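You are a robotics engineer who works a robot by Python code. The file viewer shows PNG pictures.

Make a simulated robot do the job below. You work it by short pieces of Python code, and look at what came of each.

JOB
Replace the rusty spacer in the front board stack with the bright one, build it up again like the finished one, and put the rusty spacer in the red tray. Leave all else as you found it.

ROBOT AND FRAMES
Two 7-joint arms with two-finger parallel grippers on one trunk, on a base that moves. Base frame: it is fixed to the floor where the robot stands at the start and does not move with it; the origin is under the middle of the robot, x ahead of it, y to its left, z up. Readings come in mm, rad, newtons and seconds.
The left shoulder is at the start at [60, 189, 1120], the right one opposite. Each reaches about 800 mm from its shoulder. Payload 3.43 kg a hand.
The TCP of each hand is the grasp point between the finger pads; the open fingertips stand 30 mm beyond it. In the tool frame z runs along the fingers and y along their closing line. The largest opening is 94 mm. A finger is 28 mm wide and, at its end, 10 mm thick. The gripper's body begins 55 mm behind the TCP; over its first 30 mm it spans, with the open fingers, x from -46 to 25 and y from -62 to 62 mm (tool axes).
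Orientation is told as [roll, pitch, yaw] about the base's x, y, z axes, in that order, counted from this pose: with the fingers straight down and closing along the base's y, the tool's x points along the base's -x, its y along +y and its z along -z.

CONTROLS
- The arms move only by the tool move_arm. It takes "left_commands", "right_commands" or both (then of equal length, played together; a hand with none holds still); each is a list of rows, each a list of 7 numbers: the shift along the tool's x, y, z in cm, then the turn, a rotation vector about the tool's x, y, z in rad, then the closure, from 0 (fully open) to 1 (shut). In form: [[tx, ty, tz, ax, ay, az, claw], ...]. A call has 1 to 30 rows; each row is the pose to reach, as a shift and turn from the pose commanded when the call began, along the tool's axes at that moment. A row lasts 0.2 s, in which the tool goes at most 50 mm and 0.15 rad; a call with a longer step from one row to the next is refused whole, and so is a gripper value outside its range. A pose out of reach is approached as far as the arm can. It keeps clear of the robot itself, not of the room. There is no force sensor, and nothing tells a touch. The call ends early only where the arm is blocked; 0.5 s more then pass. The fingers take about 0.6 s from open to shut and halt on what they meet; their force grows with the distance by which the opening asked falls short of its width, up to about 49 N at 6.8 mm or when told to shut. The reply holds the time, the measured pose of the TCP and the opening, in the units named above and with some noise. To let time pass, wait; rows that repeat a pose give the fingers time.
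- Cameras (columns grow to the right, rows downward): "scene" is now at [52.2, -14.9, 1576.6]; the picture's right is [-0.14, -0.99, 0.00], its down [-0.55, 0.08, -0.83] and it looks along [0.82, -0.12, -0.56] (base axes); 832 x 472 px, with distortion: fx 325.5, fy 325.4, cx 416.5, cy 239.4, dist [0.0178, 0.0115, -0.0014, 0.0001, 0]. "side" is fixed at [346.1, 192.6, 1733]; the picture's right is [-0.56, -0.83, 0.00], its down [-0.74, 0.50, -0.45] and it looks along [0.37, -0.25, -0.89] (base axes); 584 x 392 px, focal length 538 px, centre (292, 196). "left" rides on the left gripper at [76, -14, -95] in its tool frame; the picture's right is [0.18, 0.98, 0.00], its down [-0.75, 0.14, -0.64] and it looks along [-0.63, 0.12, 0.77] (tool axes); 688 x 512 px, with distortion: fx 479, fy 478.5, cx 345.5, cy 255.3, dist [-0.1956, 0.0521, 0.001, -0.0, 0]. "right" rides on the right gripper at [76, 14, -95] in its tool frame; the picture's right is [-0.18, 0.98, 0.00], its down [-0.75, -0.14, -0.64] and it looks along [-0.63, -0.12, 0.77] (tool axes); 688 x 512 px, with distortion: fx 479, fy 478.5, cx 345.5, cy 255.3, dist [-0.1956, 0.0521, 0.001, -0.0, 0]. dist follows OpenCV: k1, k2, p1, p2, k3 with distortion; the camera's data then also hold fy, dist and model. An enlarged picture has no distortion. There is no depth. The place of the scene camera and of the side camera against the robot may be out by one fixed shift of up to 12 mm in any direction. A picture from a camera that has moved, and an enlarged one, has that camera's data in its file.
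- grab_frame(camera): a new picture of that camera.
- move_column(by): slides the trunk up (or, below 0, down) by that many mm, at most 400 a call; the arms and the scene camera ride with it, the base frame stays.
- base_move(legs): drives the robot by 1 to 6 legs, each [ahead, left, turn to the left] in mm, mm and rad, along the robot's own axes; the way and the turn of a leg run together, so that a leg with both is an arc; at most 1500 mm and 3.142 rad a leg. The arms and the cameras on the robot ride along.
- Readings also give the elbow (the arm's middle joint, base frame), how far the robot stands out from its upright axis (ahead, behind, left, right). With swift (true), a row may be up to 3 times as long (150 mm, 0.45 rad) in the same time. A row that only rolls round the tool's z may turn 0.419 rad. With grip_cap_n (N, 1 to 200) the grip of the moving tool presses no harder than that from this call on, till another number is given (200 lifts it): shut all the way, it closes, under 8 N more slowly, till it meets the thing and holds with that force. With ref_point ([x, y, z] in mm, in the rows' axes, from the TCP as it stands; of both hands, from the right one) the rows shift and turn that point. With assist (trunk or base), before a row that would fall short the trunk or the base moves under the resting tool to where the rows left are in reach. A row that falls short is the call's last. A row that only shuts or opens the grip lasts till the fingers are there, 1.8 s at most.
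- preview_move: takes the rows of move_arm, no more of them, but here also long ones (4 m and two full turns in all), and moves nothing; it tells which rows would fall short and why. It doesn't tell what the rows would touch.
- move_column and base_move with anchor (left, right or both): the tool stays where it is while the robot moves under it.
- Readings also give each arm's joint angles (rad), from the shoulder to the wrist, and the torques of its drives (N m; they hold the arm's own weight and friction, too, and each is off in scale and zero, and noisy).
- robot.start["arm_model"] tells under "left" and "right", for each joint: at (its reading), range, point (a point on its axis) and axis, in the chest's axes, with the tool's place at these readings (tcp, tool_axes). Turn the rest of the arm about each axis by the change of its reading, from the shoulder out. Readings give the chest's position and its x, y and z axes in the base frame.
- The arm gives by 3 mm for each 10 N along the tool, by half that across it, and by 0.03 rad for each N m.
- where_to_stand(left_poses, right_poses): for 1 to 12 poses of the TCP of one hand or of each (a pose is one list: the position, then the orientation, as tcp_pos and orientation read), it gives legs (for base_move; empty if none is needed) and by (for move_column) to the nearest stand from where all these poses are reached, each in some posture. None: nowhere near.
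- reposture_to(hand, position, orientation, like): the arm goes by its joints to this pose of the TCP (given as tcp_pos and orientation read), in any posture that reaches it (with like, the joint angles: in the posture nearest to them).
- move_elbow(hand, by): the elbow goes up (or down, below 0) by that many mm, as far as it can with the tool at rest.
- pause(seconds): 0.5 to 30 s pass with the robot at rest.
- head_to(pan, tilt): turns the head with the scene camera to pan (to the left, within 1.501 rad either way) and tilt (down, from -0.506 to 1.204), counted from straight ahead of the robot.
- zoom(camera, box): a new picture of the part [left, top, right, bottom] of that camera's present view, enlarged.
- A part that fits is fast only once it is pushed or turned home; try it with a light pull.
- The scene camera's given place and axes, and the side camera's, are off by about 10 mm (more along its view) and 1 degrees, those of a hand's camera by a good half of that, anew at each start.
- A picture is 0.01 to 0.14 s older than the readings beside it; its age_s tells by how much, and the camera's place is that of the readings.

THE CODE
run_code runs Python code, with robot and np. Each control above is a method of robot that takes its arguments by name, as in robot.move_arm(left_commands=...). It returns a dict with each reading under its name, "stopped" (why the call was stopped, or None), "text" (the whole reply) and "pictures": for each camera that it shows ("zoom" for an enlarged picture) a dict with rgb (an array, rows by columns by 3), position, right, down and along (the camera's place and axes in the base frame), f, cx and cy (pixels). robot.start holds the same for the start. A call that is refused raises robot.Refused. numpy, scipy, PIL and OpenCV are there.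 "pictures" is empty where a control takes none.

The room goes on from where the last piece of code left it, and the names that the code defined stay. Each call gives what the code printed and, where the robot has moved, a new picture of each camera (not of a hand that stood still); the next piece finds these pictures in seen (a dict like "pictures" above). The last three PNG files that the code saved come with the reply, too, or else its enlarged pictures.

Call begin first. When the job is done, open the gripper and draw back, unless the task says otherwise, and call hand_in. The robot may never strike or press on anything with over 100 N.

Request:
begin()

```text
The code runs in /workdir/runs/start0.
t: 0.0
left_tcp_pos: [498.0, 266.5, 1035.3]
left_orientation: [-0.001, 0.003, -0.001]
left_gripper_width: 93.8
left_joint angles: [0.176, 0.581, -0.012, 1.614, 0.0, 0.96, -0.176]
left_joint torques: [0.24, -14.1, -12.82, -4.65, 0.02, 0.06, -0.02]
left_elbow: [256.7, 224.3, 1366.3]
right_tcp_pos: [313.7, -153.9, 989.7]
right_orientation: [0.0, -0.001, 0.0]
right_gripper_width: 94.1
right_joint angles: [-0.138, 0.002, 0.377, 2.243, 0.0, 0.52, 0.138]
right_joint torques: [-0.65, -6.76, -6.98, -4.4, 0.09, 0.04, 0.08]
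right_elbow: [151.3, -177.5, 1412.0]
trunk travel left (down, up): [-692.0, 298.0]
robot x, y, heading: [0.5, 0.2, 0.002]
stands out: [544.0, 256.0, 329.0, 263.0]
chest position: [2.1, 0.5, 1119.5]
chest axes: [[1.0, 0.0, -0.0014], [0.0, 1.0, -0.0003], [0.0014, 0.0003, 1.0]]
head pan, tilt: [-0.14, 0.593]
at 0 s; pictures: scene, right, left, side
```

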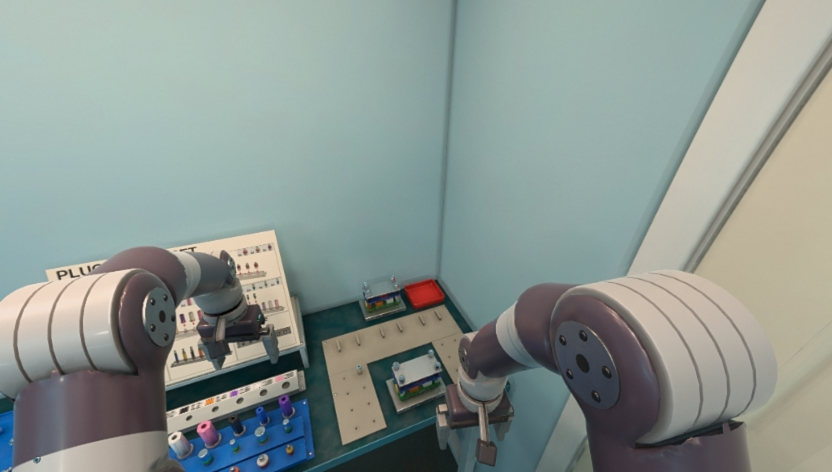

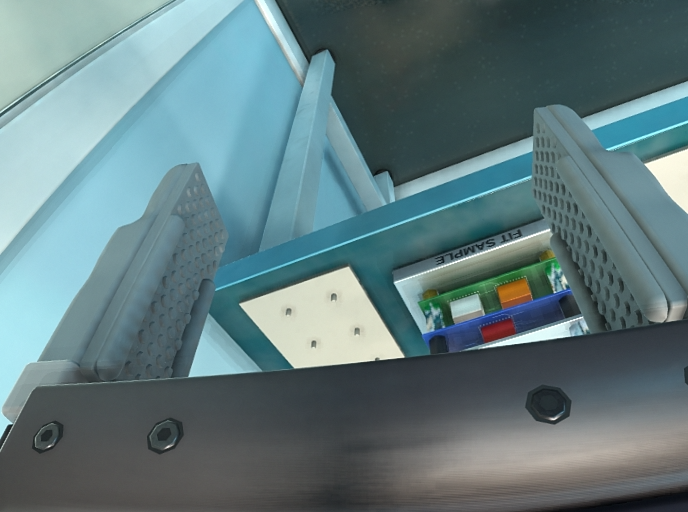

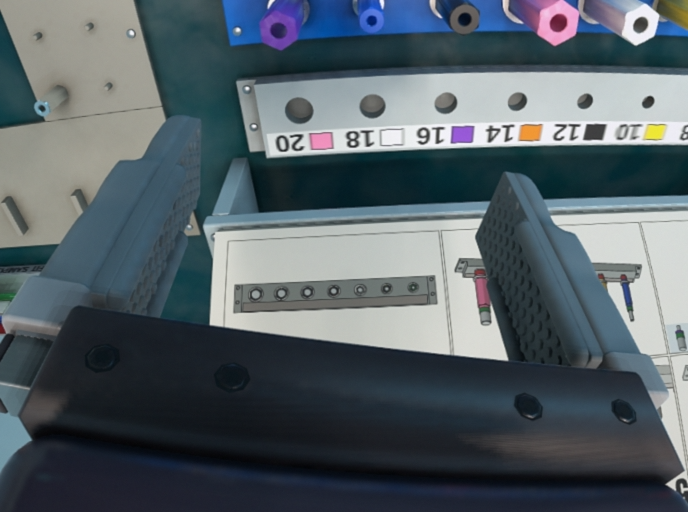

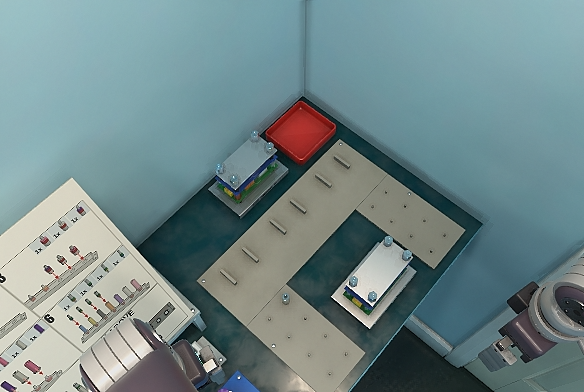

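```python
import json
from PIL import Image
print({k:(type(v)) for k,v in robot.start.items()})
print(robot.start['arm_model'])
for c,p in robot.start['pictures'].items():
    print(c,{k:v for k,v in p.items() if k!='rgb'})
r=robot.zoom(camera='side',box=[310,220,440,340]); Image.fromarray(r['pictures']['zoom']['rgb']).save('a.png'); print(r['text'])
r=robot.zoom(camera='side',box=[195,110,315,230]); Image.fromarray(r['pictures']['zoom']['rgb']).save('b.png')
r=robot.zoom(camera='scene',box=[310,260,490,450]); Image.fromarray(r['pictures']['zoom']['rgb']).save('c.png')
```

```text
{'stopped': <class 'NoneType'>, 'text': <class 'str'>, 't': <class 'float'>, 'left_tcp_pos': <class 'list'>, 'left_orientation': <class 'list'>, 'left_gripper_width': <class 'float'>, 'left_joint angles': <class 'list'>, 'left_joint torques': <class 'list'>, 'left_elbow': <class 'list'>, 'right_tcp_pos': <class 'list'>, 'right_orientation': <class 'list'>, 'right_gripper_width': <class 'float'>, 'right_joint angles': <class 'list'>, 'right_joint torques': <class 'list'>, 'right_elbow': <class 'list'>, 'trunk travel left (down, up)': <class 'list'>, 'robot x, y, heading': <class 'list'>, 'stands out': <class 'list'>, 'chest position': <class 'list'>, 'chest axes': <class 'list'>, 'head pan, tilt': <class 'list'>, 'pictures': <class 'dict'>, 'arm_model': <class 'dict'>}
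{'left': {'at': [0.17558, 0.58102, -0.01274, 1.61356, 0.0, 0.95923, -0.17558], 'range': [[-2.25147, 2.25147], [-0.31416, 2.70526], [-0.45379, 1.65806], [0.03491, 2.56563], [-2.86234, 2.86234], [-2.00713, 0.95993], [-3.00197, 3.00197]], 'point': [[58.6, 188.5, -99.5], [58.4, 188.5, 0.5], [144.0, 203.7, 133.4], [256.8, 223.6, 248.7], [346.2, 239.5, 227.6], [494.7, 265.8, 122.3], [494.8, 265.9, 52.3]], 'axis': [[-0.0014, -0.0003, 1.0], [-0.1746, 0.9846, 0.0001], [-0.1746, 0.9846, 0.0001], [-0.1746, 0.9846, 0.0001], [-0.8073, -0.1432, 0.5726], [-0.1746, 0.9846, 0.0], [-0.0019, -0.0004, 1.0]], 'slides': [False, False, False, False, False, False, False], 'tcp': [495.1, 265.9, -82.7], 'tool_axes': [[-1.0, 0.0, -0.0019], [0.0, 1.0, 0.0004], [0.0019, 0.0004, -1.0]]}, 'right': {'at': [-0.13858, 0.0014, 0.37664, 2.24362, -0.00017, 0.51976, 0.13858], 'range': [[-2.25147, 2.25147], [-0.31416, 2.70526], [-0.45379, 1.65806], [0.03491, 2.56563], [-2.86234, 2.86234], [-2.00713, 0.95993], [-3.00197, 3.00197]], 'point': [[58.6, -189.1, -99.6], [58.4, -189.2, 0.4], [58.4, -189.2, 159.2], [148.2, -176.7, 294.1], [220.7, -166.6, 236.3], [311.4, -153.9, 76.8], [311.5, -153.9, 6.8]], 'axis': [[0.0014, 0.0003, -1.0], [-0.1381, 0.9904, 0.0001], [-0.1381, 0.9904, 0.0001], [-0.1381, 0.9904, 0.0001], [0.4933, 0.0689, -0.8671], [-0.1382, 0.9904, 0.0], [0.0017, 0.0002, -1.0]], 'slides': [False, False, False, False, False, False, False], 'tcp': [311.8, -153.9, -128.2], 'tool_axes': [[-1.0, -0.0001, -0.0017], [-0.0001, 1.0, 0.0002], [0.0017, 0.0002, -1.0]]}}
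scene {'position': array([  52.2,  -14.9, 1576.6]), 'right': array([-1.384e-01, -9.904e-01,  5.000e-04]), 'down': array([-0.5546,  0.0771, -0.8286]), 'along': array([ 0.8205, -0.115 , -0.5599]), 'f': 325.5, 'cx': 416.5, 'cy': 239.4, 'fy': 325.4, 'dist': array([ 0.0178,  0.0115, -0.0014,  0.0001,  0.    ]), 'model': 'radial', 'age_s': 0.093}
right {'position': array([ 238.4, -139.9, 1084.5]), 'right': array([ 0.1855,  0.9826, -0.001 ]), 'down': array([ 0.7546, -0.1418,  0.6406]), 'along': array([ 0.6294, -0.1195, -0.7679]), 'f': 479.0, 'cx': 345.5, 'cy': 255.3, 'fy': 478.5, 'dist': array([-0.1956,  0.0521,  0.001 , -0.    ,  0.    ]), 'model': 'radial', 'age_s': 0.093}
left {'position': array([ 422.3,  252.6, 1129.6]), 'right': array([-0.184 ,  0.9829, -0.0012]), 'down': array([0.7539, 0.1419, 0.6415]), 'along': array([ 0.6308,  0.1171, -0.7671]), 'f': 479.0, 'cx': 345.5, 'cy': 255.3, 'fy': 478.5, 'dist': array([-0.1956,  0.0521,  0.001 , -0.    ,  0.    ]), 'model': 'radial', 'age_s': 0.094}
side {'position': array([ 346.1,  192.6, 1733. ]), 'right': array([-0.56  , -0.8285,  0.    ]), 'down': array([-0.7413,  0.501 , -0.4467]), 'along': array([ 0.3701, -0.2501, -0.8947]), 'f': 538.5, 'cx': 292.0, 'cy': 196.0, 'age_s': 0.081}
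3.27 times; it has an f, cx and cy of its own
at 0 s; pictures: a.png, b.png, c.png
```

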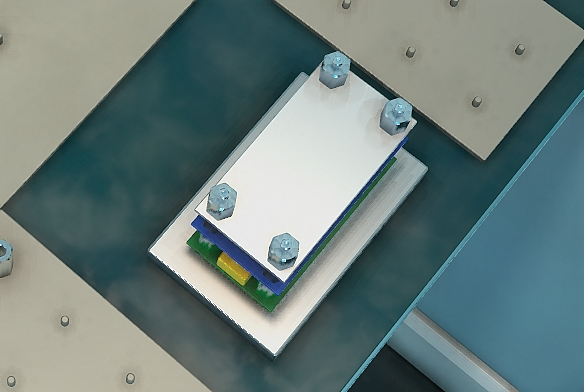

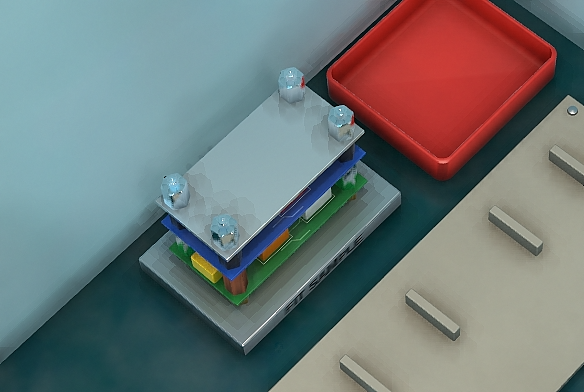

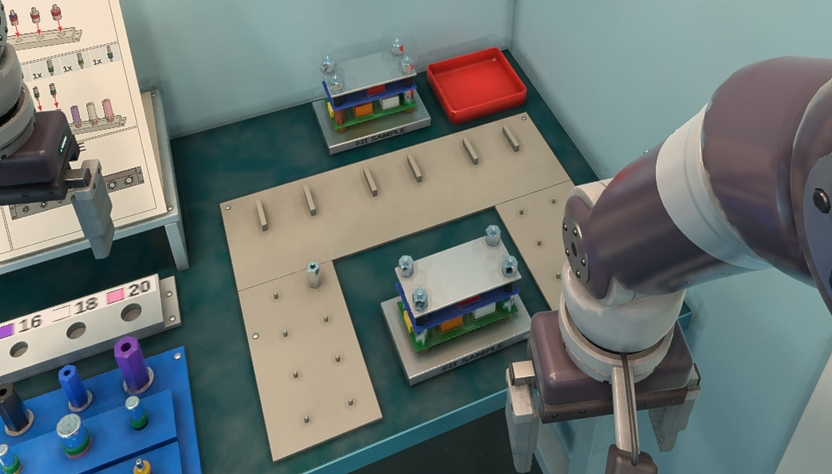

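```python
r=robot.zoom(camera='scene',box=[370,270,420,325]); Image.fromarray(r['pictures']['zoom']['rgb']).save('a.png'); print(r['text'])
r=robot.zoom(camera='scene',box=[378,345,458,415]); Image.fromarray(r['pictures']['zoom']['rgb']).save('b.png')
r=robot.zoom(camera='right',box=[380,210,600,380]); Image.fromarray(r['pictures']['zoom']['rgb']).save('c.png')
```

```text
8.61 times; it has an f, cx and cy of its own
at 0 s; pictures: a.png, b.png, c.png
```

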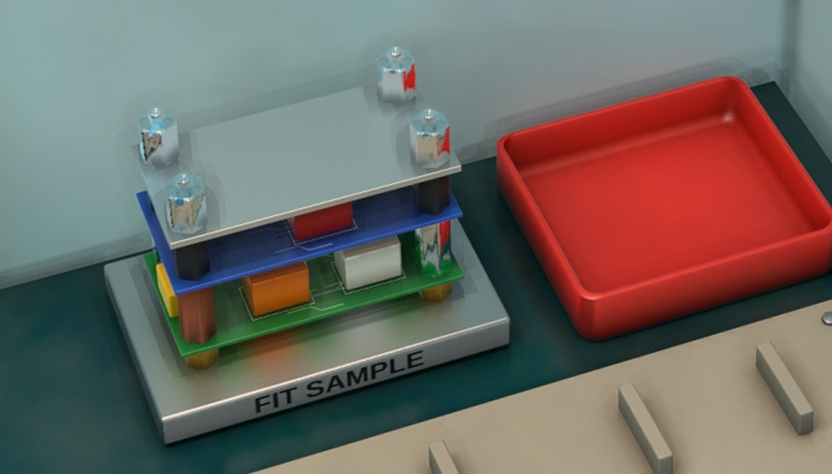

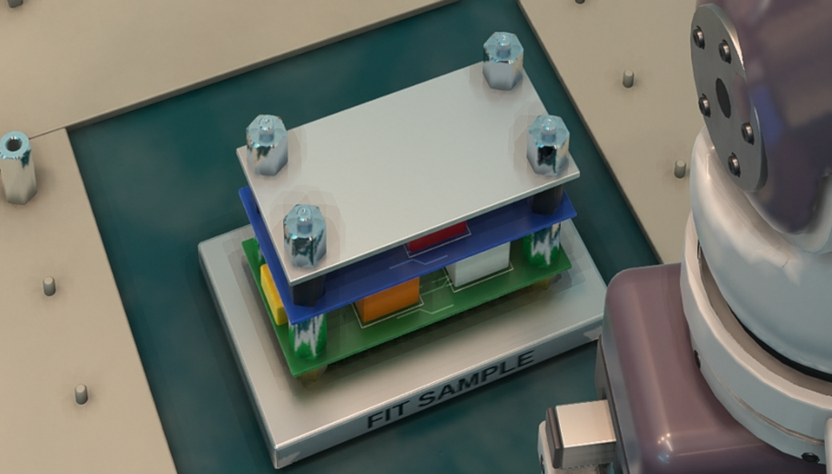

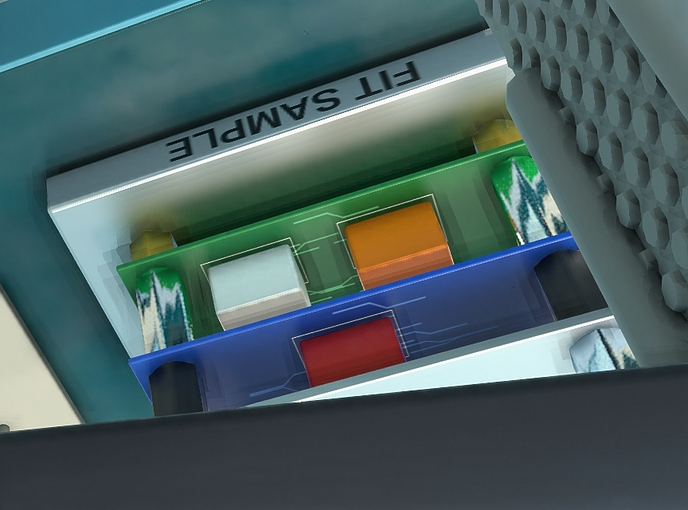

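```python
import cv2
from scipy.spatial.transform import Rotation as Rot
np.set_printoptions(precision=2,suppress=True,linewidth=150)
def ray(p,u,v):
    f=p['f']; fy=p.get('fy',f)
    if p.get('dist') is not None:
        K=np.array([[f,0,p['cx']],[0,fy,p['cy']],[0,0,1.]])
        x,y=cv2.undistortPointsIter(np.array([[[u,v]]],float),K,np.array(p['dist'],float),None,None,(cv2.TERM_CRITERIA_COUNT|cv2.TERM_CRITERIA_EPS,50,1e-9))[0,0]
    else: x,y=(u-p['cx'])/f,(v-p['cy'])/fy
    d=np.array(p['right'])*x+np.array(p['down'])*y+np.array(p['along'])
    return np.array(p['position'],float),d/np.linalg.norm(d)
def proj(p,P):
    P=np.atleast_2d(np.array(P,float)); d=P-np.array(p['position'])
    X=np.stack([d@p['right'],d@p['down'],d@p['along']],1)
    x=X[:,0]/X[:,2]; y=X[:,1]/X[:,2]
    if p.get('dist') is not None:
        k1,k2,p1,p2,k3=p['dist']; r2=x*x+y*y; c=1+k1*r2+k2*r2**2+k3*r2**3
        x,y=x*c+2*p1*x*y+p2*(r2+2*x*x), y*c+p1*(r2+2*y*y)+2*p2*x*y
    return np.stack([p['f']*x+p['cx'],p.get('fy',p['f'])*y+p['cy']],1)
def tri(obs):
    A=np.zeros((3,3));b=np.zeros(3);rs=[]
    for p,u,v in obs:
        o,d=ray(p,u,v); M=np.eye(3)-np.outer(d,d); A+=M;b+=M@o;rs.append((o,M))
    X=np.linalg.solve(A,b)
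    return X,np.array([np.linalg.norm(M@(X-o)) for o,M in rs])
def onz(p,u,v,z):
    o,d=ray(p,u,v); return o+d*(z-o[2])/d[2]
def save(p,n): Image.fromarray(p['rgb'] if isinstance(p,dict) else p).save(n)
def Z(cam,box,n=None):
    p=robot.zoom(camera=cam,box=[float(b) for b in box])['pictures']['zoom']
    if n: save(p,n)
    return p
sA=Z('side',[310,220,440,340]); sB=Z('side',[195,110,315,230]); cA=Z('scene',[378,345,458,415]); cB=Z('scene',[370,270,420,325]); cC=Z('scene',[310,260,490,450])
for n,a,b in [('FL',(286,243),(305,212)),('BL',(221,193),(265,123)),('BR',(335,62),(503,41)),('FR',(399,108),(549,124)),('base FL',(275,354),(276,447)),('baseBL',(149,251),(198,245)),('coverFL',(291,283),(291,283))]:
    print(n,*tri([(sA,*a),(cA,*b)]))
for n,a,b in [('FL',(224,222),(185,178)),('BL',(173,180),(155,111)),('BR',(291,72),(395,51)),('FR',(342,112),(430,113))]:
    print(n,*tri([(sB,*a),(cB,*b)]))
s0=robot.start['pictures']['side']
for n,a,b in [('mat BL',(197,281),(220,204)),('mat BR',(341,140),(527,113)),('mat inner L',(247,320),(332,259)),('mat front L in',(365,352),(383,418)),('bright',(285,296),(313,266)),('tray',(303,127),(478,88))]:
    print(n,*tri([(s0,*a),(cC,*b)]))
```

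```text
FL [469.34 -39.93 937.54] [1.72 1.72]
BL [506.16 -30.4  933.6 ] [1.56 1.56]
BR [ 527.34 -115.09  934.24] [0.29 0.29]
FR [ 490.58 -123.98  938.19] [0.11 0.11]
base FL [440.71 -25.1  854.23] [2.12 2.12]
baseBL [518.91  -4.51 850.1 ] [1.78 1.78]
coverFL [454.97 -33.94 923.26] [1.4 1.4]
FL [766.38  27.67 921.51] [0.9 0.9]
BL [803.57  37.15 920.38] [0.41 0.41]
BR [824.96 -49.66 920.77] [1.15 1.15]
FR [786.54 -58.49 923.56] [0.57 0.57]
mat BL [677.37 166.81 828.71] [2.91 2.91]
mat BR [ 764.06 -204.61  835.7 ] [2.15 2.15]
mat inner L [589.43  87.02 806.7 ] [46.69 46.69]
mat front L in [416.61   0.79 839.27] [2.43 2.43]
bright [561.27  59.88 860.63] [2.44 2.44]
tray [ 832.89 -158.39  824.91] [8.25 8.25]
at 0 s; pictures: 010_zoom.png, 011_zoom.png, 012_zoom.png
```

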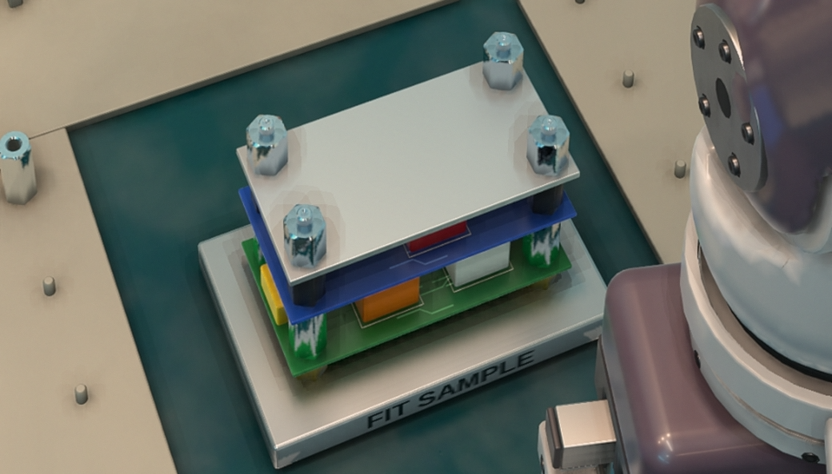

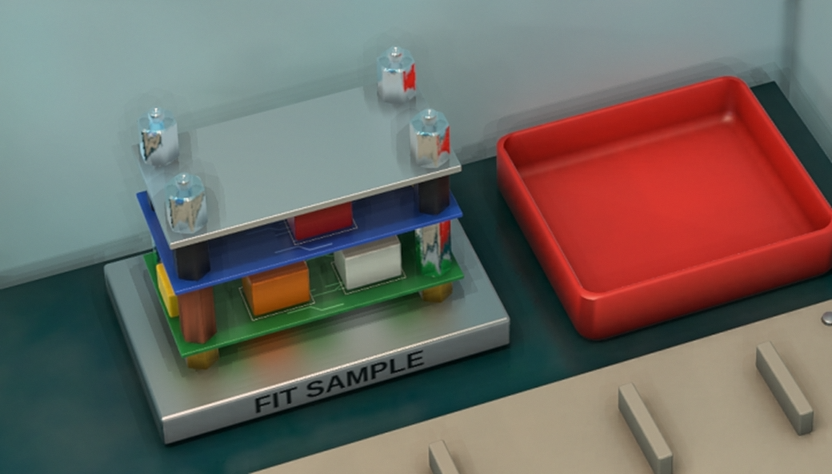

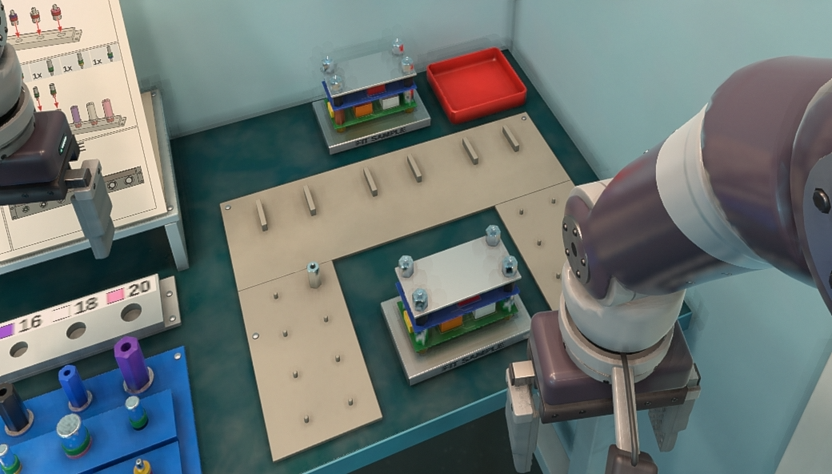

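```python
R0=np.diag([-1.,1,-1])
def RfromO(o): return Rot.from_euler('xyz',o).as_matrix()@R0
def OfromR(R): return Rot.from_matrix(R@R0.T).as_euler('xyz')
last=dict(robot.start)
cmd={h:[np.array(last[h+'_tcp_pos'],float),RfromO([0,0,0])] for h in('left','right')}
claw={'left':0.,'right':0.}
def meas(h,r=None):
    r=r or last
    return np.array(r[h+'_tcp_pos'],float),RfromO(r[h+'_orientation'])
def rows_to(h,wps,step=40,astep=0.13,c=None):
    p0,Rr0=cmd[h]; rows=[]; pp,Rp=p0,Rr0; cc=claw[h] if c is None else c
    for p,R in wps:
        p=np.array(p,float); rv=Rot.from_matrix(Rp.T@R).as_rotvec()
        n=max(1,int(np.ceil(np.linalg.norm(p-pp)/step)),int(np.ceil(np.linalg.norm(rv)/astep)))
        for i in range(1,n+1):
            q=pp+(p-pp)*i/n; Q=Rp@Rot.from_rotvec(rv*i/n).as_matrix()
            rows.append((q,Q,cc))
        pp,Rp=p,R
    return rows
def enc(h,rows):
    p0,Rr0=cmd[h]
    return [[float(v) for v in (*(Rr0.T@(q-p0)/10),*Rot.from_matrix(Rr0.T@Q).as_rotvec(),c)] for q,Q,c in rows]
def play(h,rows,quiet=False,**kw):
    global last
    for i in range(0,len(rows),30):
        ch=rows[i:i+30]
        r=robot.move_arm(**{h+'_commands':enc(h,ch)},**kw); last=r
        cmd[h]=[ch[-1][0].copy(),ch[-1][1].copy()]; claw[h]=ch[-1][2]
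        p,R=meas(h)
        if r['stopped']:
            print('STOPPED',r['stopped']); print(r['text']); cmd[h]=[p,R]; raise RuntimeError('stopped')
    if not quiet: print(h,'t',r['t'],'pos',p,'err',p-cmd[h][0],'rot err',Rot.from_matrix(R@cmd[h][1].T).as_rotvec()*1000,'w',r[h+'_gripper_width'])
    return r
def go(h,p=None,o=None,c=None,step=40,astep=0.13,quiet=False,**kw):
    p=cmd[h][0] if p is None else p
    R=cmd[h][1] if o is None else (o if np.ndim(o)==2 else RfromO(o))
    return play(h,rows_to(h,[(p,R)],step,astep,c),quiet,**kw)
def prev(h,p,o):
    R=(o if np.ndim(o)==2 else RfromO(o))
    r=robot.preview_move(**{h+'_commands':enc(h,[(np.array(p,float),R,claw[h])])}); print(r['text'])
YAW=0.245
go('right',[330,-150,1050])
prev('right',[490,-80,1010],[0,0,YAW])
prev('right',[490,-80,1050],[0,0,YAW])
prev('left',[490,-80,1010],[0,0,-1.5])
print(last['text'])
```

```text
right t 1.5 pos [ 329.3 -149.2 1050.8] err [-0.7  0.8  0.8] rot err [ 0. -1.  0.] w 94.1
every row is in reach
right hand would fall short: row 1 (row 1: joint 6 at its end (1 is at the shoulder); short by 16.0 mm and 0.017 rad; the last pose is in reach with the trunk moved by 50.0 mm; with assist the robot looks for a place from which the rows are in reach)
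left hand would fall short: row 1 (row 1: joint 3, 6 at its end (1 is at the shoulder); short by 70.0 mm and 0.314 rad; the last pose is in reach with the trunk moved by 50.0 mm; with assist the robot looks for a place from which the rows are in reach)
t: 1.5
left_tcp_pos: [498.0, 266.4, 1035.5]
left_orientation: [-0.001, 0.003, -0.001]
left_gripper_width: 93.8
left_joint angles: [0.175, 0.581, -0.014, 1.613, 0.0, 0.962, -0.176]
left_joint torques: [0.56, -14.04, -12.9, -4.15, 0.03, 0.09, -0.01]
left_elbow: [256.7, 224.3, 1366.3]
right_tcp_pos: [329.3, -149.2, 1050.8]
right_orientation: [0.0, -0.001, 0.0]
right_gripper_width: 94.1
right_joint angles: [-0.143, -0.052, 0.257, 2.166, 0.0, 0.773, 0.143]
right_joint torques: [-0.62, -6.71, -7.05, -5.29, 0.1, 0.03, 0.05]
right_elbow: [115.7, -180.8, 1426.8]
right joints allow a turn about the tool's z of: [2.793, -3.142]
trunk travel left (down, up): [-692.0, 298.0]
robot x, y, heading: [0.5, 0.2, 0.002]
stands out: [544.0, 256.0, 328.0, 263.0]
chest position: [2.1, 0.5, 1119.5]
chest axes: [[1.0, 0.0, -0.0014], [0.0, 1.0, -0.0003], [0.0014, 0.0003, 1.0]]
head pan, tilt: [-0.14, 0.593]
at 2 s; pictures: scene, right, side
```

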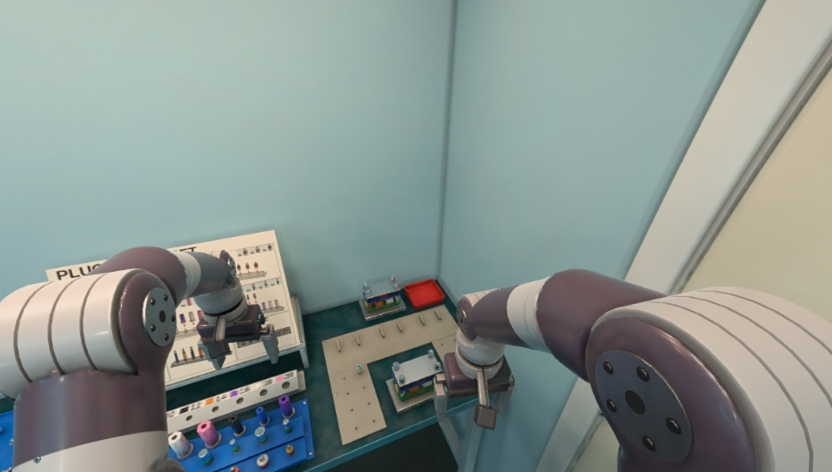

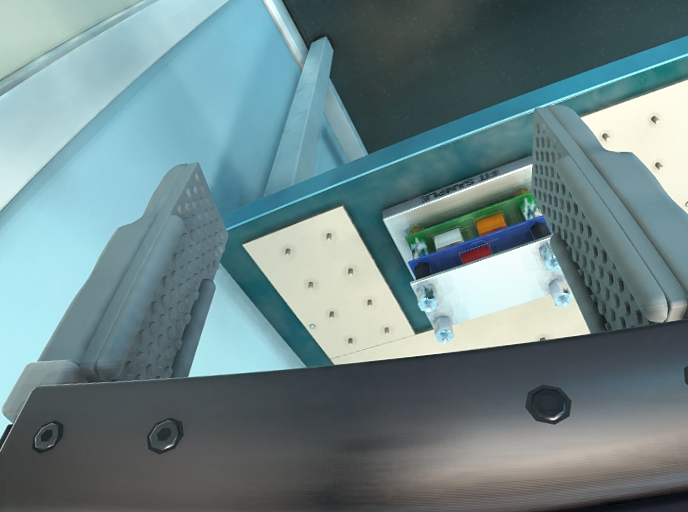

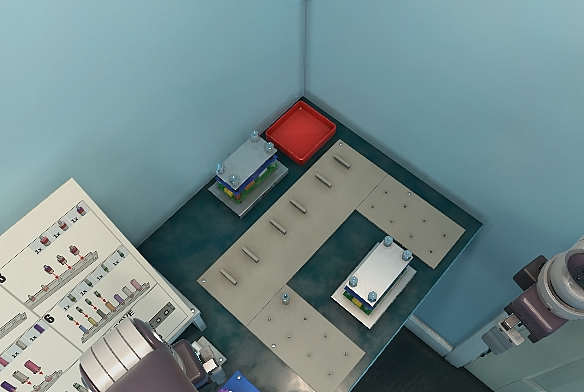

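```python
def column(by,**kw):
    global last
    b={h:meas(h)[0] for h in cmd}; c0=np.array(last['chest position'])
    r=robot.move_column(by=by,**kw); last=r
    for h in cmd:
        if kw.get('anchor') in (h,'both'): continue
        cmd[h][0]=cmd[h][0]+np.array([0,0,r['chest position'][2]-c0[2]])
    print(r['stopped'],r['chest position'],r['right_tcp_pos'],r['left_tcp_pos'])
column(100)
go('right',[470,-85,1040],[0,0,YAW])
r=robot.head_to(pan=-0.1,tilt=0.95); print(r['text'])
```

```text
None [1.6, 1.3, 1218.2] [328.7, -148.4, 1151.0] [497.7, 267.5, 1134.3]
right t 5.3 pos [ 471.8  -82.8 1042.3] err [1.8 2.2 2.3] rot err [-1.21  4.85 -1.  ] w 94.1
t: 6.6
left_tcp_pos: [497.5, 267.7, 1134.8]
left_orientation: [-0.001, 0.003, -0.001]
left_gripper_width: 93.8
left_joint angles: [0.175, 0.576, -0.009, 1.613, 0.0, 0.962, -0.175]
left_joint torques: [0.33, -14.14, -12.71, -4.36, 0.0, 0.06, -0.05]
left_elbow: [258.0, 222.2, 1467.3]
right_tcp_pos: [471.6, -83.2, 1042.6]
right_orientation: [0.0, 0.004, 0.244]
right_gripper_width: 94.1
right_joint angles: [-0.248, 0.559, 0.265, 1.63, 0.0, 0.689, 0.003]
right_joint torques: [-0.74, -13.21, -9.38, -5.13, 0.07, 0.01, 0.07]
right_elbow: [277.7, -132.2, 1435.3]
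trunk travel left (down, up): [-792.0, 198.0]
robot x, y, heading: [0.5, 0.2, 0.002]
stands out: [544.0, 256.0, 329.0, 268.0]
chest position: [2.1, 1.9, 1219.0]
chest axes: [[1.0, 0.0, -0.002], [0.0, 1.0, -0.0005], [0.002, 0.0005, 1.0]]
head pan, tilt: [-0.101, 0.948]
at 7 s; pictures: scene, right, left, side
```

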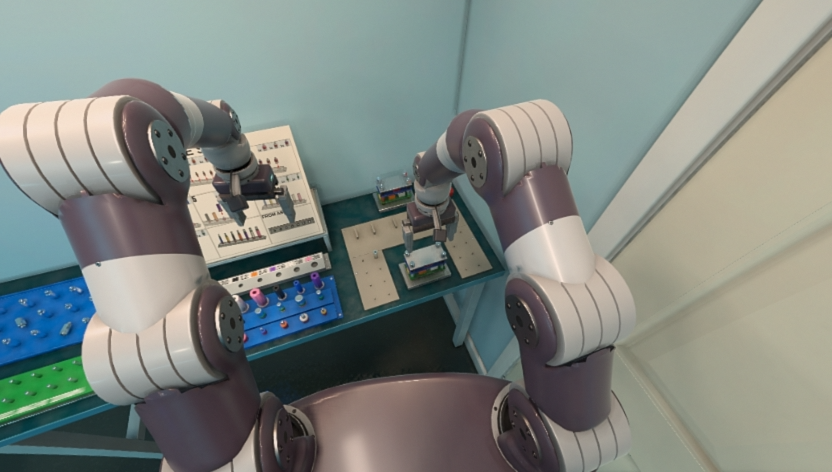

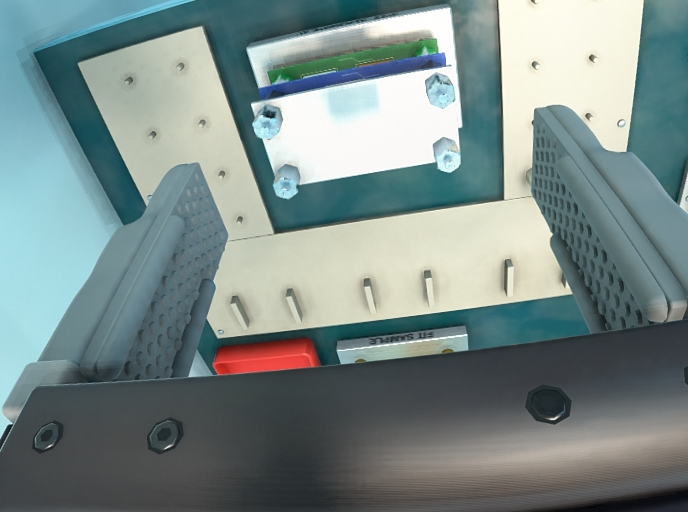

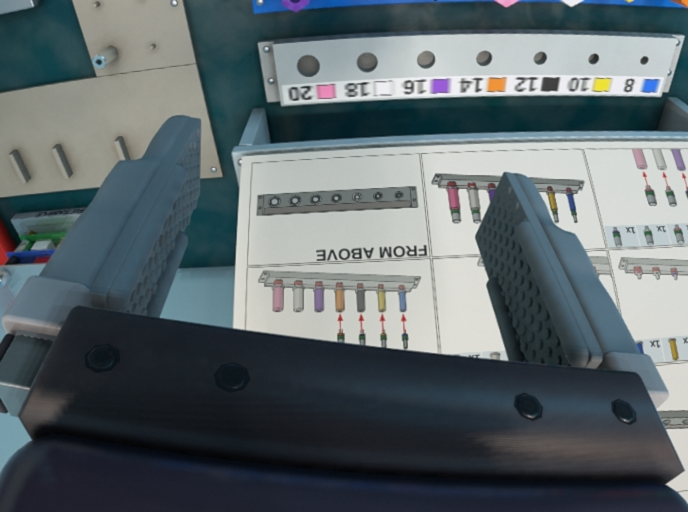

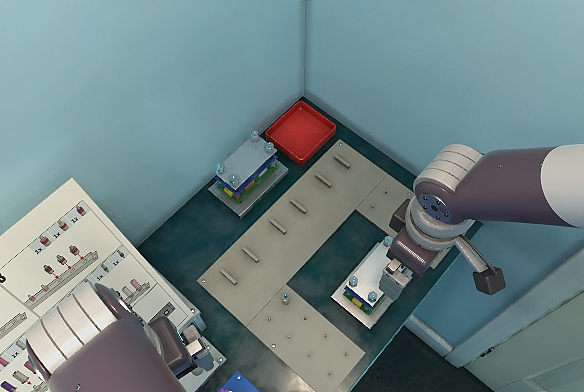

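```python
for n,a in [('far R',(304,96)),('near R',(483,225)),('near L',(350,392)),('far L',(140,243))]:
    print(n,onz(s0,*a,835))
OBS=[]  # stored hand pictures
def snap(cam='right',n=None):
    r=robot.grab_frame(camera=cam); p=r['pictures'][cam]; p['r']={k:v for k,v in r.items() if k not in('pictures','text')}
    if n: save(p,n)
    return p
v1=snap()
go('right',[520,-140,1005],[0,0,YAW+np.pi/2])
v2=snap()
```

```text
far R [ 894.01 -207.42  835.  ]
near R [ 474.68 -312.7   835.  ]
near L [380.05  59.27 835.  ]
far L [791.85 219.03 835.  ]
right t 9.9 pos [ 521.  -139.7 1006.2] err [1.  0.3 1.2] rot err [-2.43  1.45  0.2 ] w 94.1
at 10 s; pictures: scene, right, side
```

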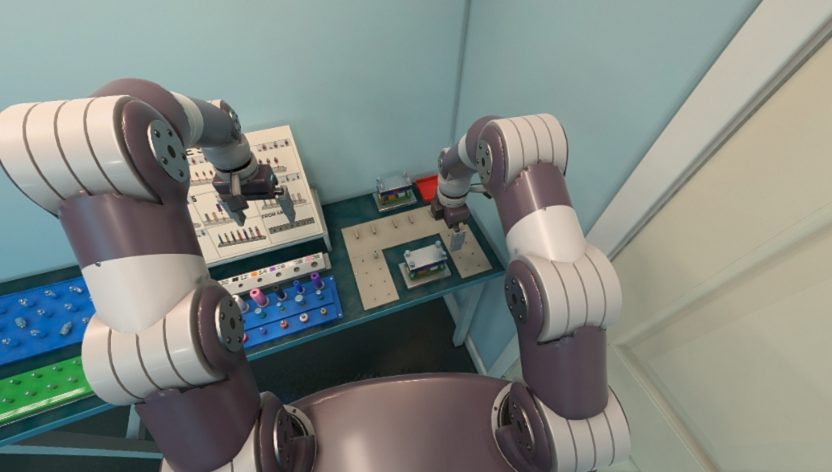

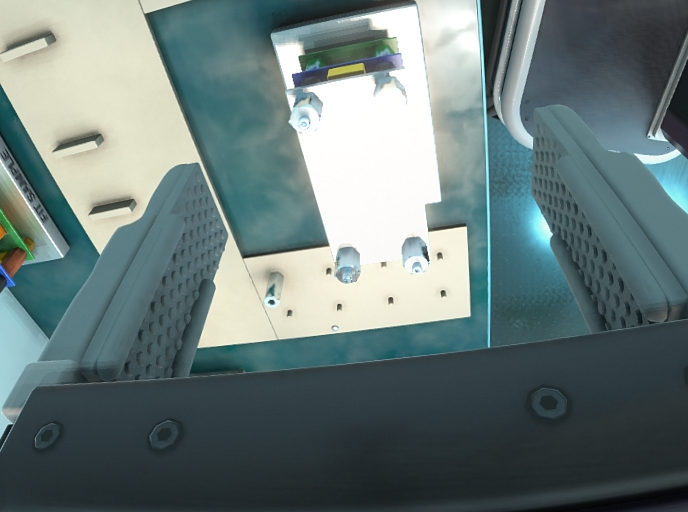

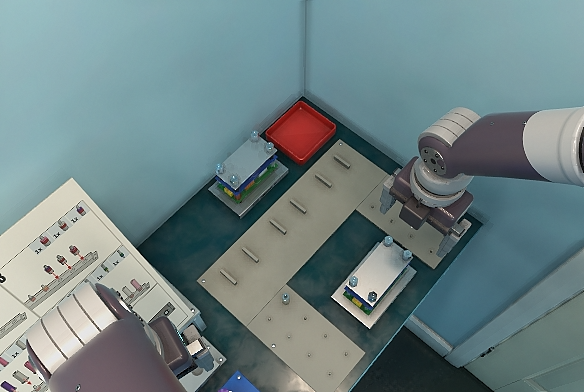

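```python
z1=Z('right',[260,0,440,140],'a.png')
z2=Z('right',[0,170,130,310],'b.png')
z3=Z('side',[335,270,385,320],'c.png')
```

```text
at 10 s; pictures: a.png, b.png, c.png
```

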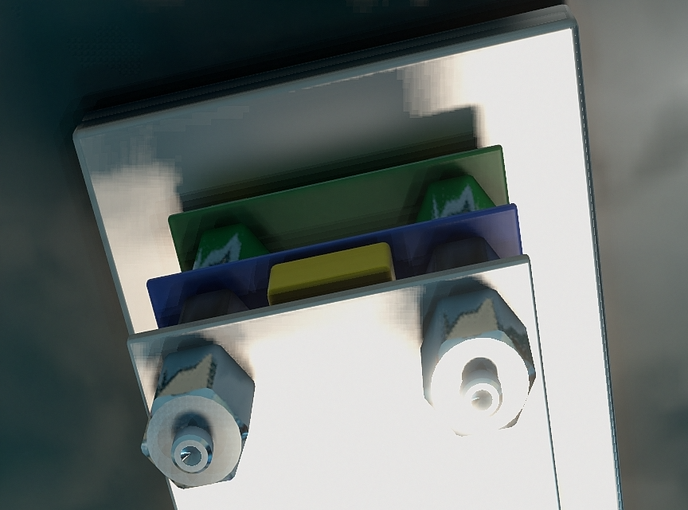

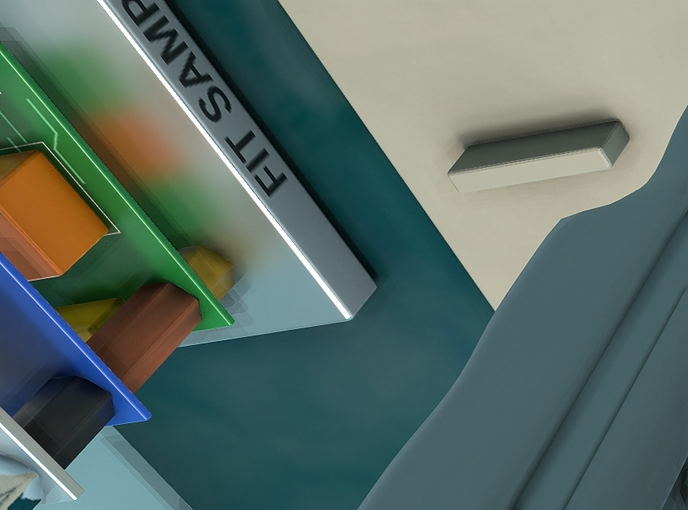

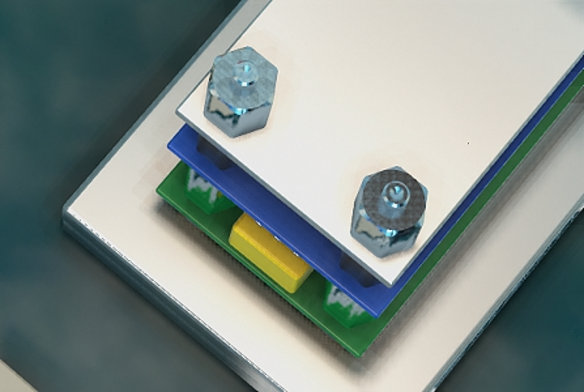

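```python
go('right',[470,-110,1030],[0,0,YAW])
def Rtilt(yaw,tilt):  # fingers lean forward (away from camera side) by tilt
    return Rot.from_euler('z',yaw).as_matrix()@Rot.from_euler('y',-tilt).as_matrix()@R0
print(Rtilt(0,0.7))
prev('right',[370,-115,1000],Rtilt(YAW,0.6))
prev('right',[370,-115,890],Rtilt(YAW,0.7))
```

```text
right t 12.9 pos [ 468.5 -110.  1032.3] err [-1.5  0.   2.3] rot err [-1.22 -3.39 -3.  ] w 94.1
[[-0.76  0.    0.64]
 [ 0.    1.    0.  ]
 [-0.64  0.   -0.76]]
every row is in reach
every row is in reach
at 13 s; pictures: scene, right, side
```

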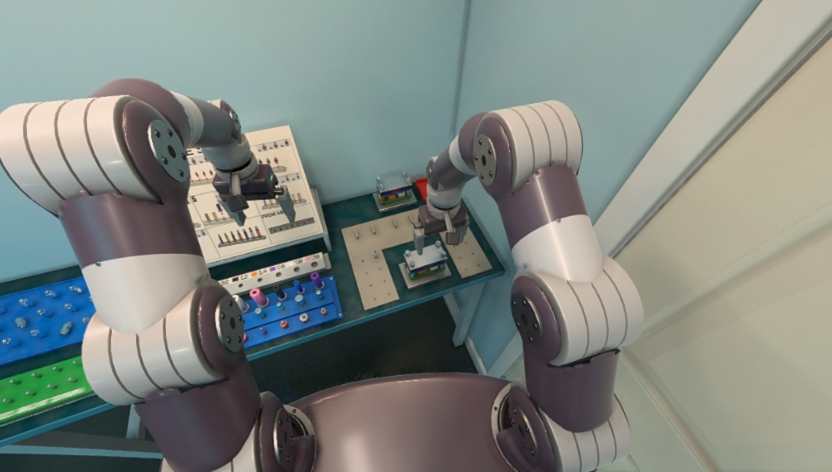

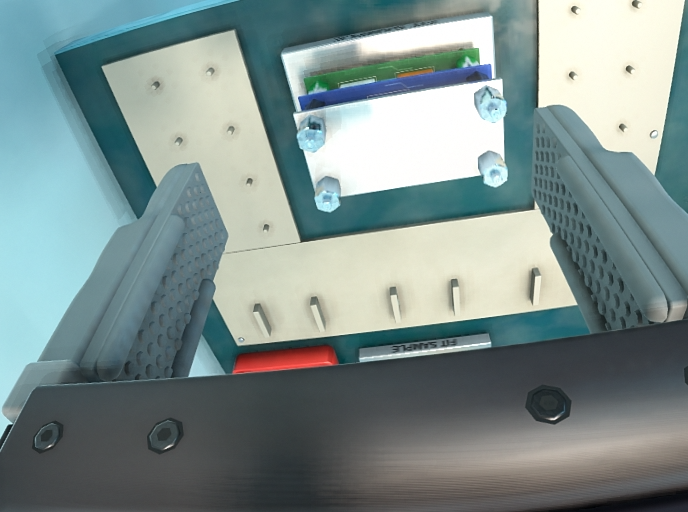

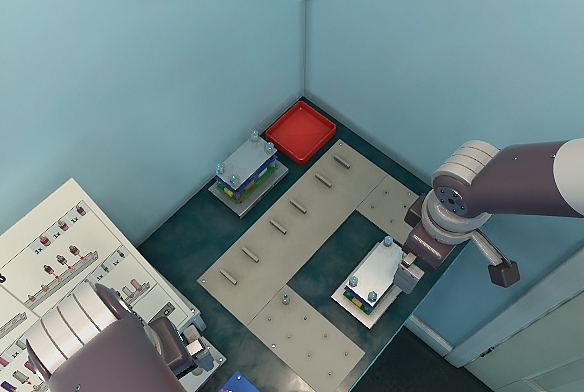

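```python
v3=snap()
go('right',[370,-115,1010],Rtilt(YAW,0.6))
go('right',[370,-115,900],Rtilt(YAW,0.7))
v4=snap()
c=proj(v4,[498,-77,885])[0]; print(c)
z4=Z('right',[c[0]-150,c[1]-110,c[0]+150,c[1]+110],'a.png')
```

```text
right t 15.0 pos [ 369.8 -114.8 1012. ] err [-0.2  0.2  2. ] rot err [-2.09  1.54 -0.13] w 94.1
right t 16.0 pos [ 369.5 -115.2  903.6] err [-0.5 -0.2  3.6] rot err [ 5.17 -1.81 -1.13] w 94.1
[392.29 258.83]
at 16 s; pictures: scene, right, side, a.png
```

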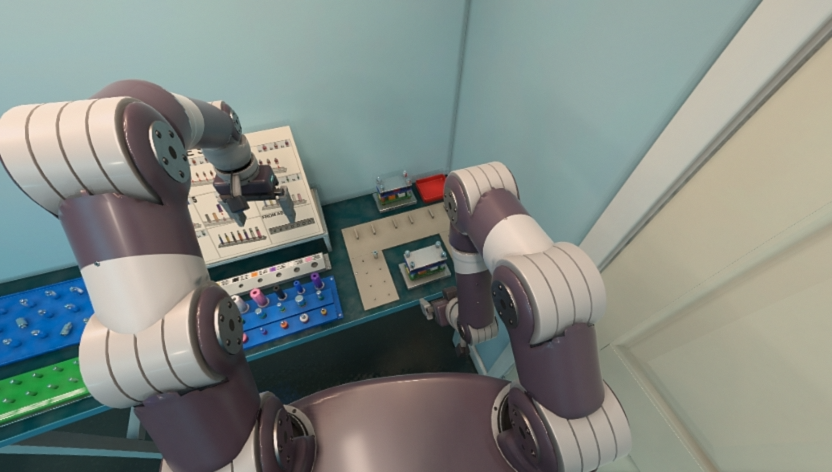

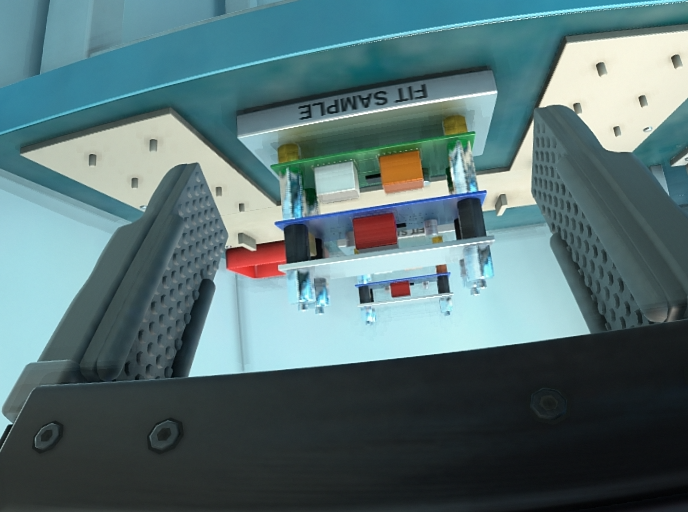

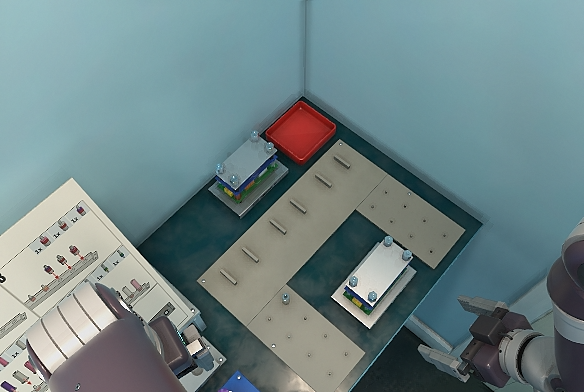

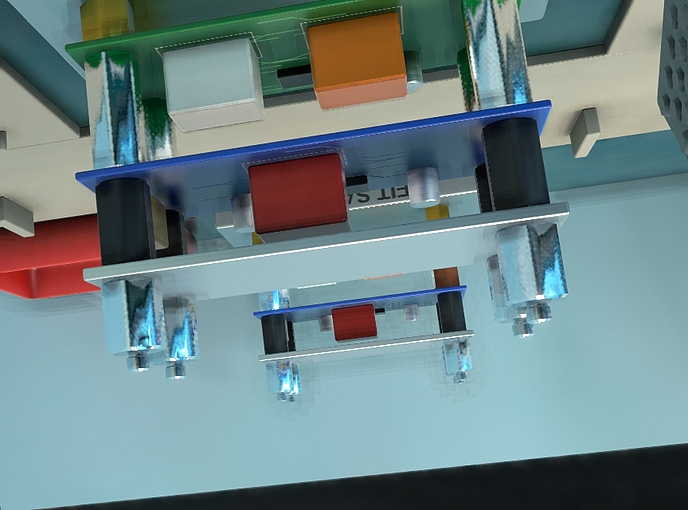

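```python
for n,a,b,c_ in [('FR',(268,123),(304,307),(311,135)),('FL',(443,92),(486,283),(493,105)),('BR',(286,188),(320,312),(328,199)),('BL',(447,159),(476,292),(496,174))]:
    print(n,*tri([(v1,*a),(v4,*b),(v3,*c_)]))
for n,a,b in [('mat FR outer',(79,64),(20,153)),('mat FR in',(203,26),(169,108))]:
    print(n,*tri([(v1,*a),(v4,*b)]))
print(v4['position'],v4['r']['right_tcp_pos'],v4['age_s'])
```

```text
FR [ 500.94 -125.02  904.66] [2.21 1.43 0.81]
FL [477.89 -35.37 905.55] [1.29 0.19 1.42]
BR [ 539.51 -115.29  905.56] [1.57 1.07 0.6 ]
BL [515.68 -26.14 906.79] [0.96 0.13 0.86]
mat FR outer [ 501.84 -281.99  799.27] [1.08 1.08]
mat FR in [ 476.03 -184.56  797.24] [1.76 1.76]
Traceback (most recent call last):
  File "code10", line 6, in <module>
    print(v4['position'],v4['r']['right_tcp_pos'],v4['age_s'])
                         ~~~~~~~^^^^^^^^^^^^^^^^^
KeyError: 'right_tcp_pos'
at 16 s; pictures: none, as the robot has not moved
```

```python
print(onz(v3,58,52,796),onz(v3,200,3,796),onz(v4,300,62,796),onz(v4,640,12,796))
prev('right',[365,-150,830],Rtilt(YAW+0.25,0.8))
go('right',[365,-150,830],Rtilt(YAW+0.25,0.8))
v5=snap()
c=proj(v5,[508,-75,850])[0]; print(c,v5['position'])
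z5=Z('right',[c[0]-150,c[1]-110,c[0]+150,c[1]+110]); save(z5['rgb'][::-1,::-1],'a.png')
```

```text
[ 490.31 -316.7   796.  ] [ 458.86 -206.56  796.  ] [ 446.7  -117.93  796.  ] [406.45  39.63 796.  ]
every row is in reach
right t 17.2 pos [ 364.  -149.8  831.9] err [-1.   0.2  1.9] rot err [0.75 1.54 3.43] w 94.1
[381.27 302.04] [ 250.8 -196.1  843.2]
at 17 s; pictures: scene, right, side, a.png
```

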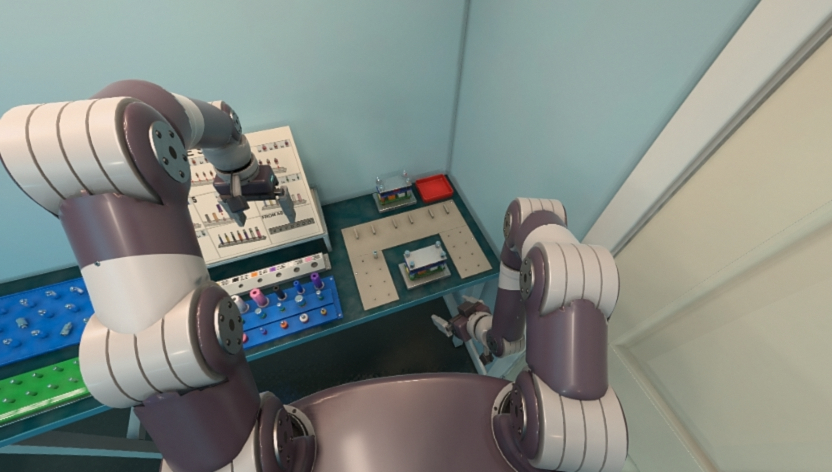

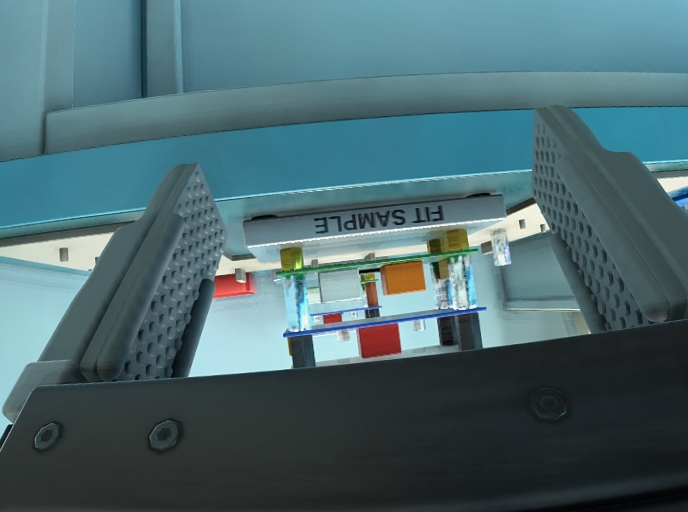

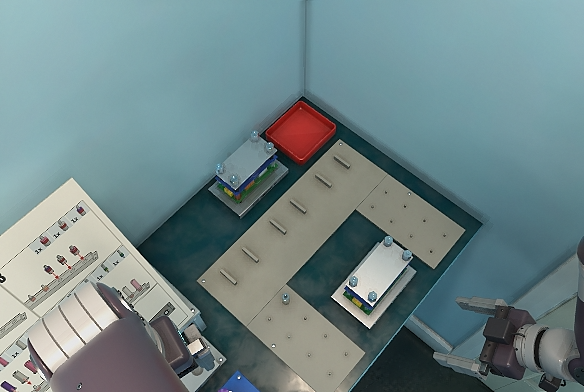

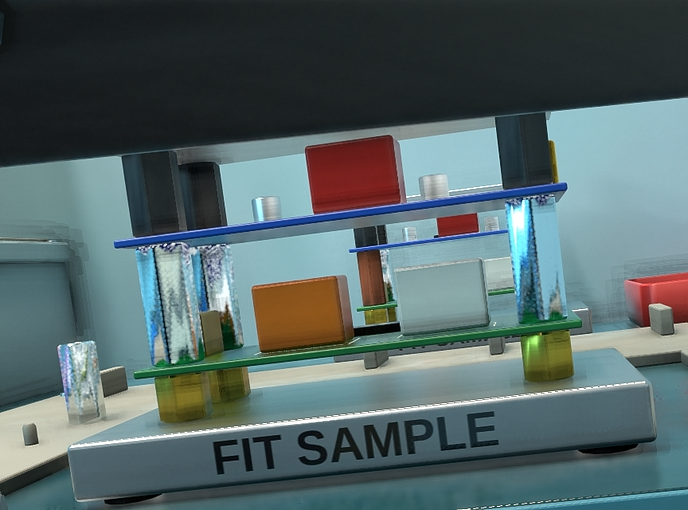

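```python
go('right',[345,-60,850],Rtilt(YAW-0.2,0.85))
v6=snap()
c=proj(v6,[508,-75,850])[0]; print(c,v6['position'])
z6=Z('right',[c[0]-150,c[1]-110,c[0]+150,c[1]+110]); save(z6['rgb'][::-1,::-1],'a.png')
c=proj(v6,[525,-120,850])[0]
z7=Z('right',[c[0]-75,c[1]-75,c[0]+75,c[1]+75]); save(z7['rgb'][::-1,::-1],'b.png')
```

```text
right t 18.5 pos [345.2 -60.1 851.1] err [ 0.2 -0.1  1.1] rot err [-1.51  3.93  2.5 ] w 94.1
[341.27 259.34] [224.1 -51.2 858.1]
at 18 s; pictures: scene, right, side, a.png, b.png
```

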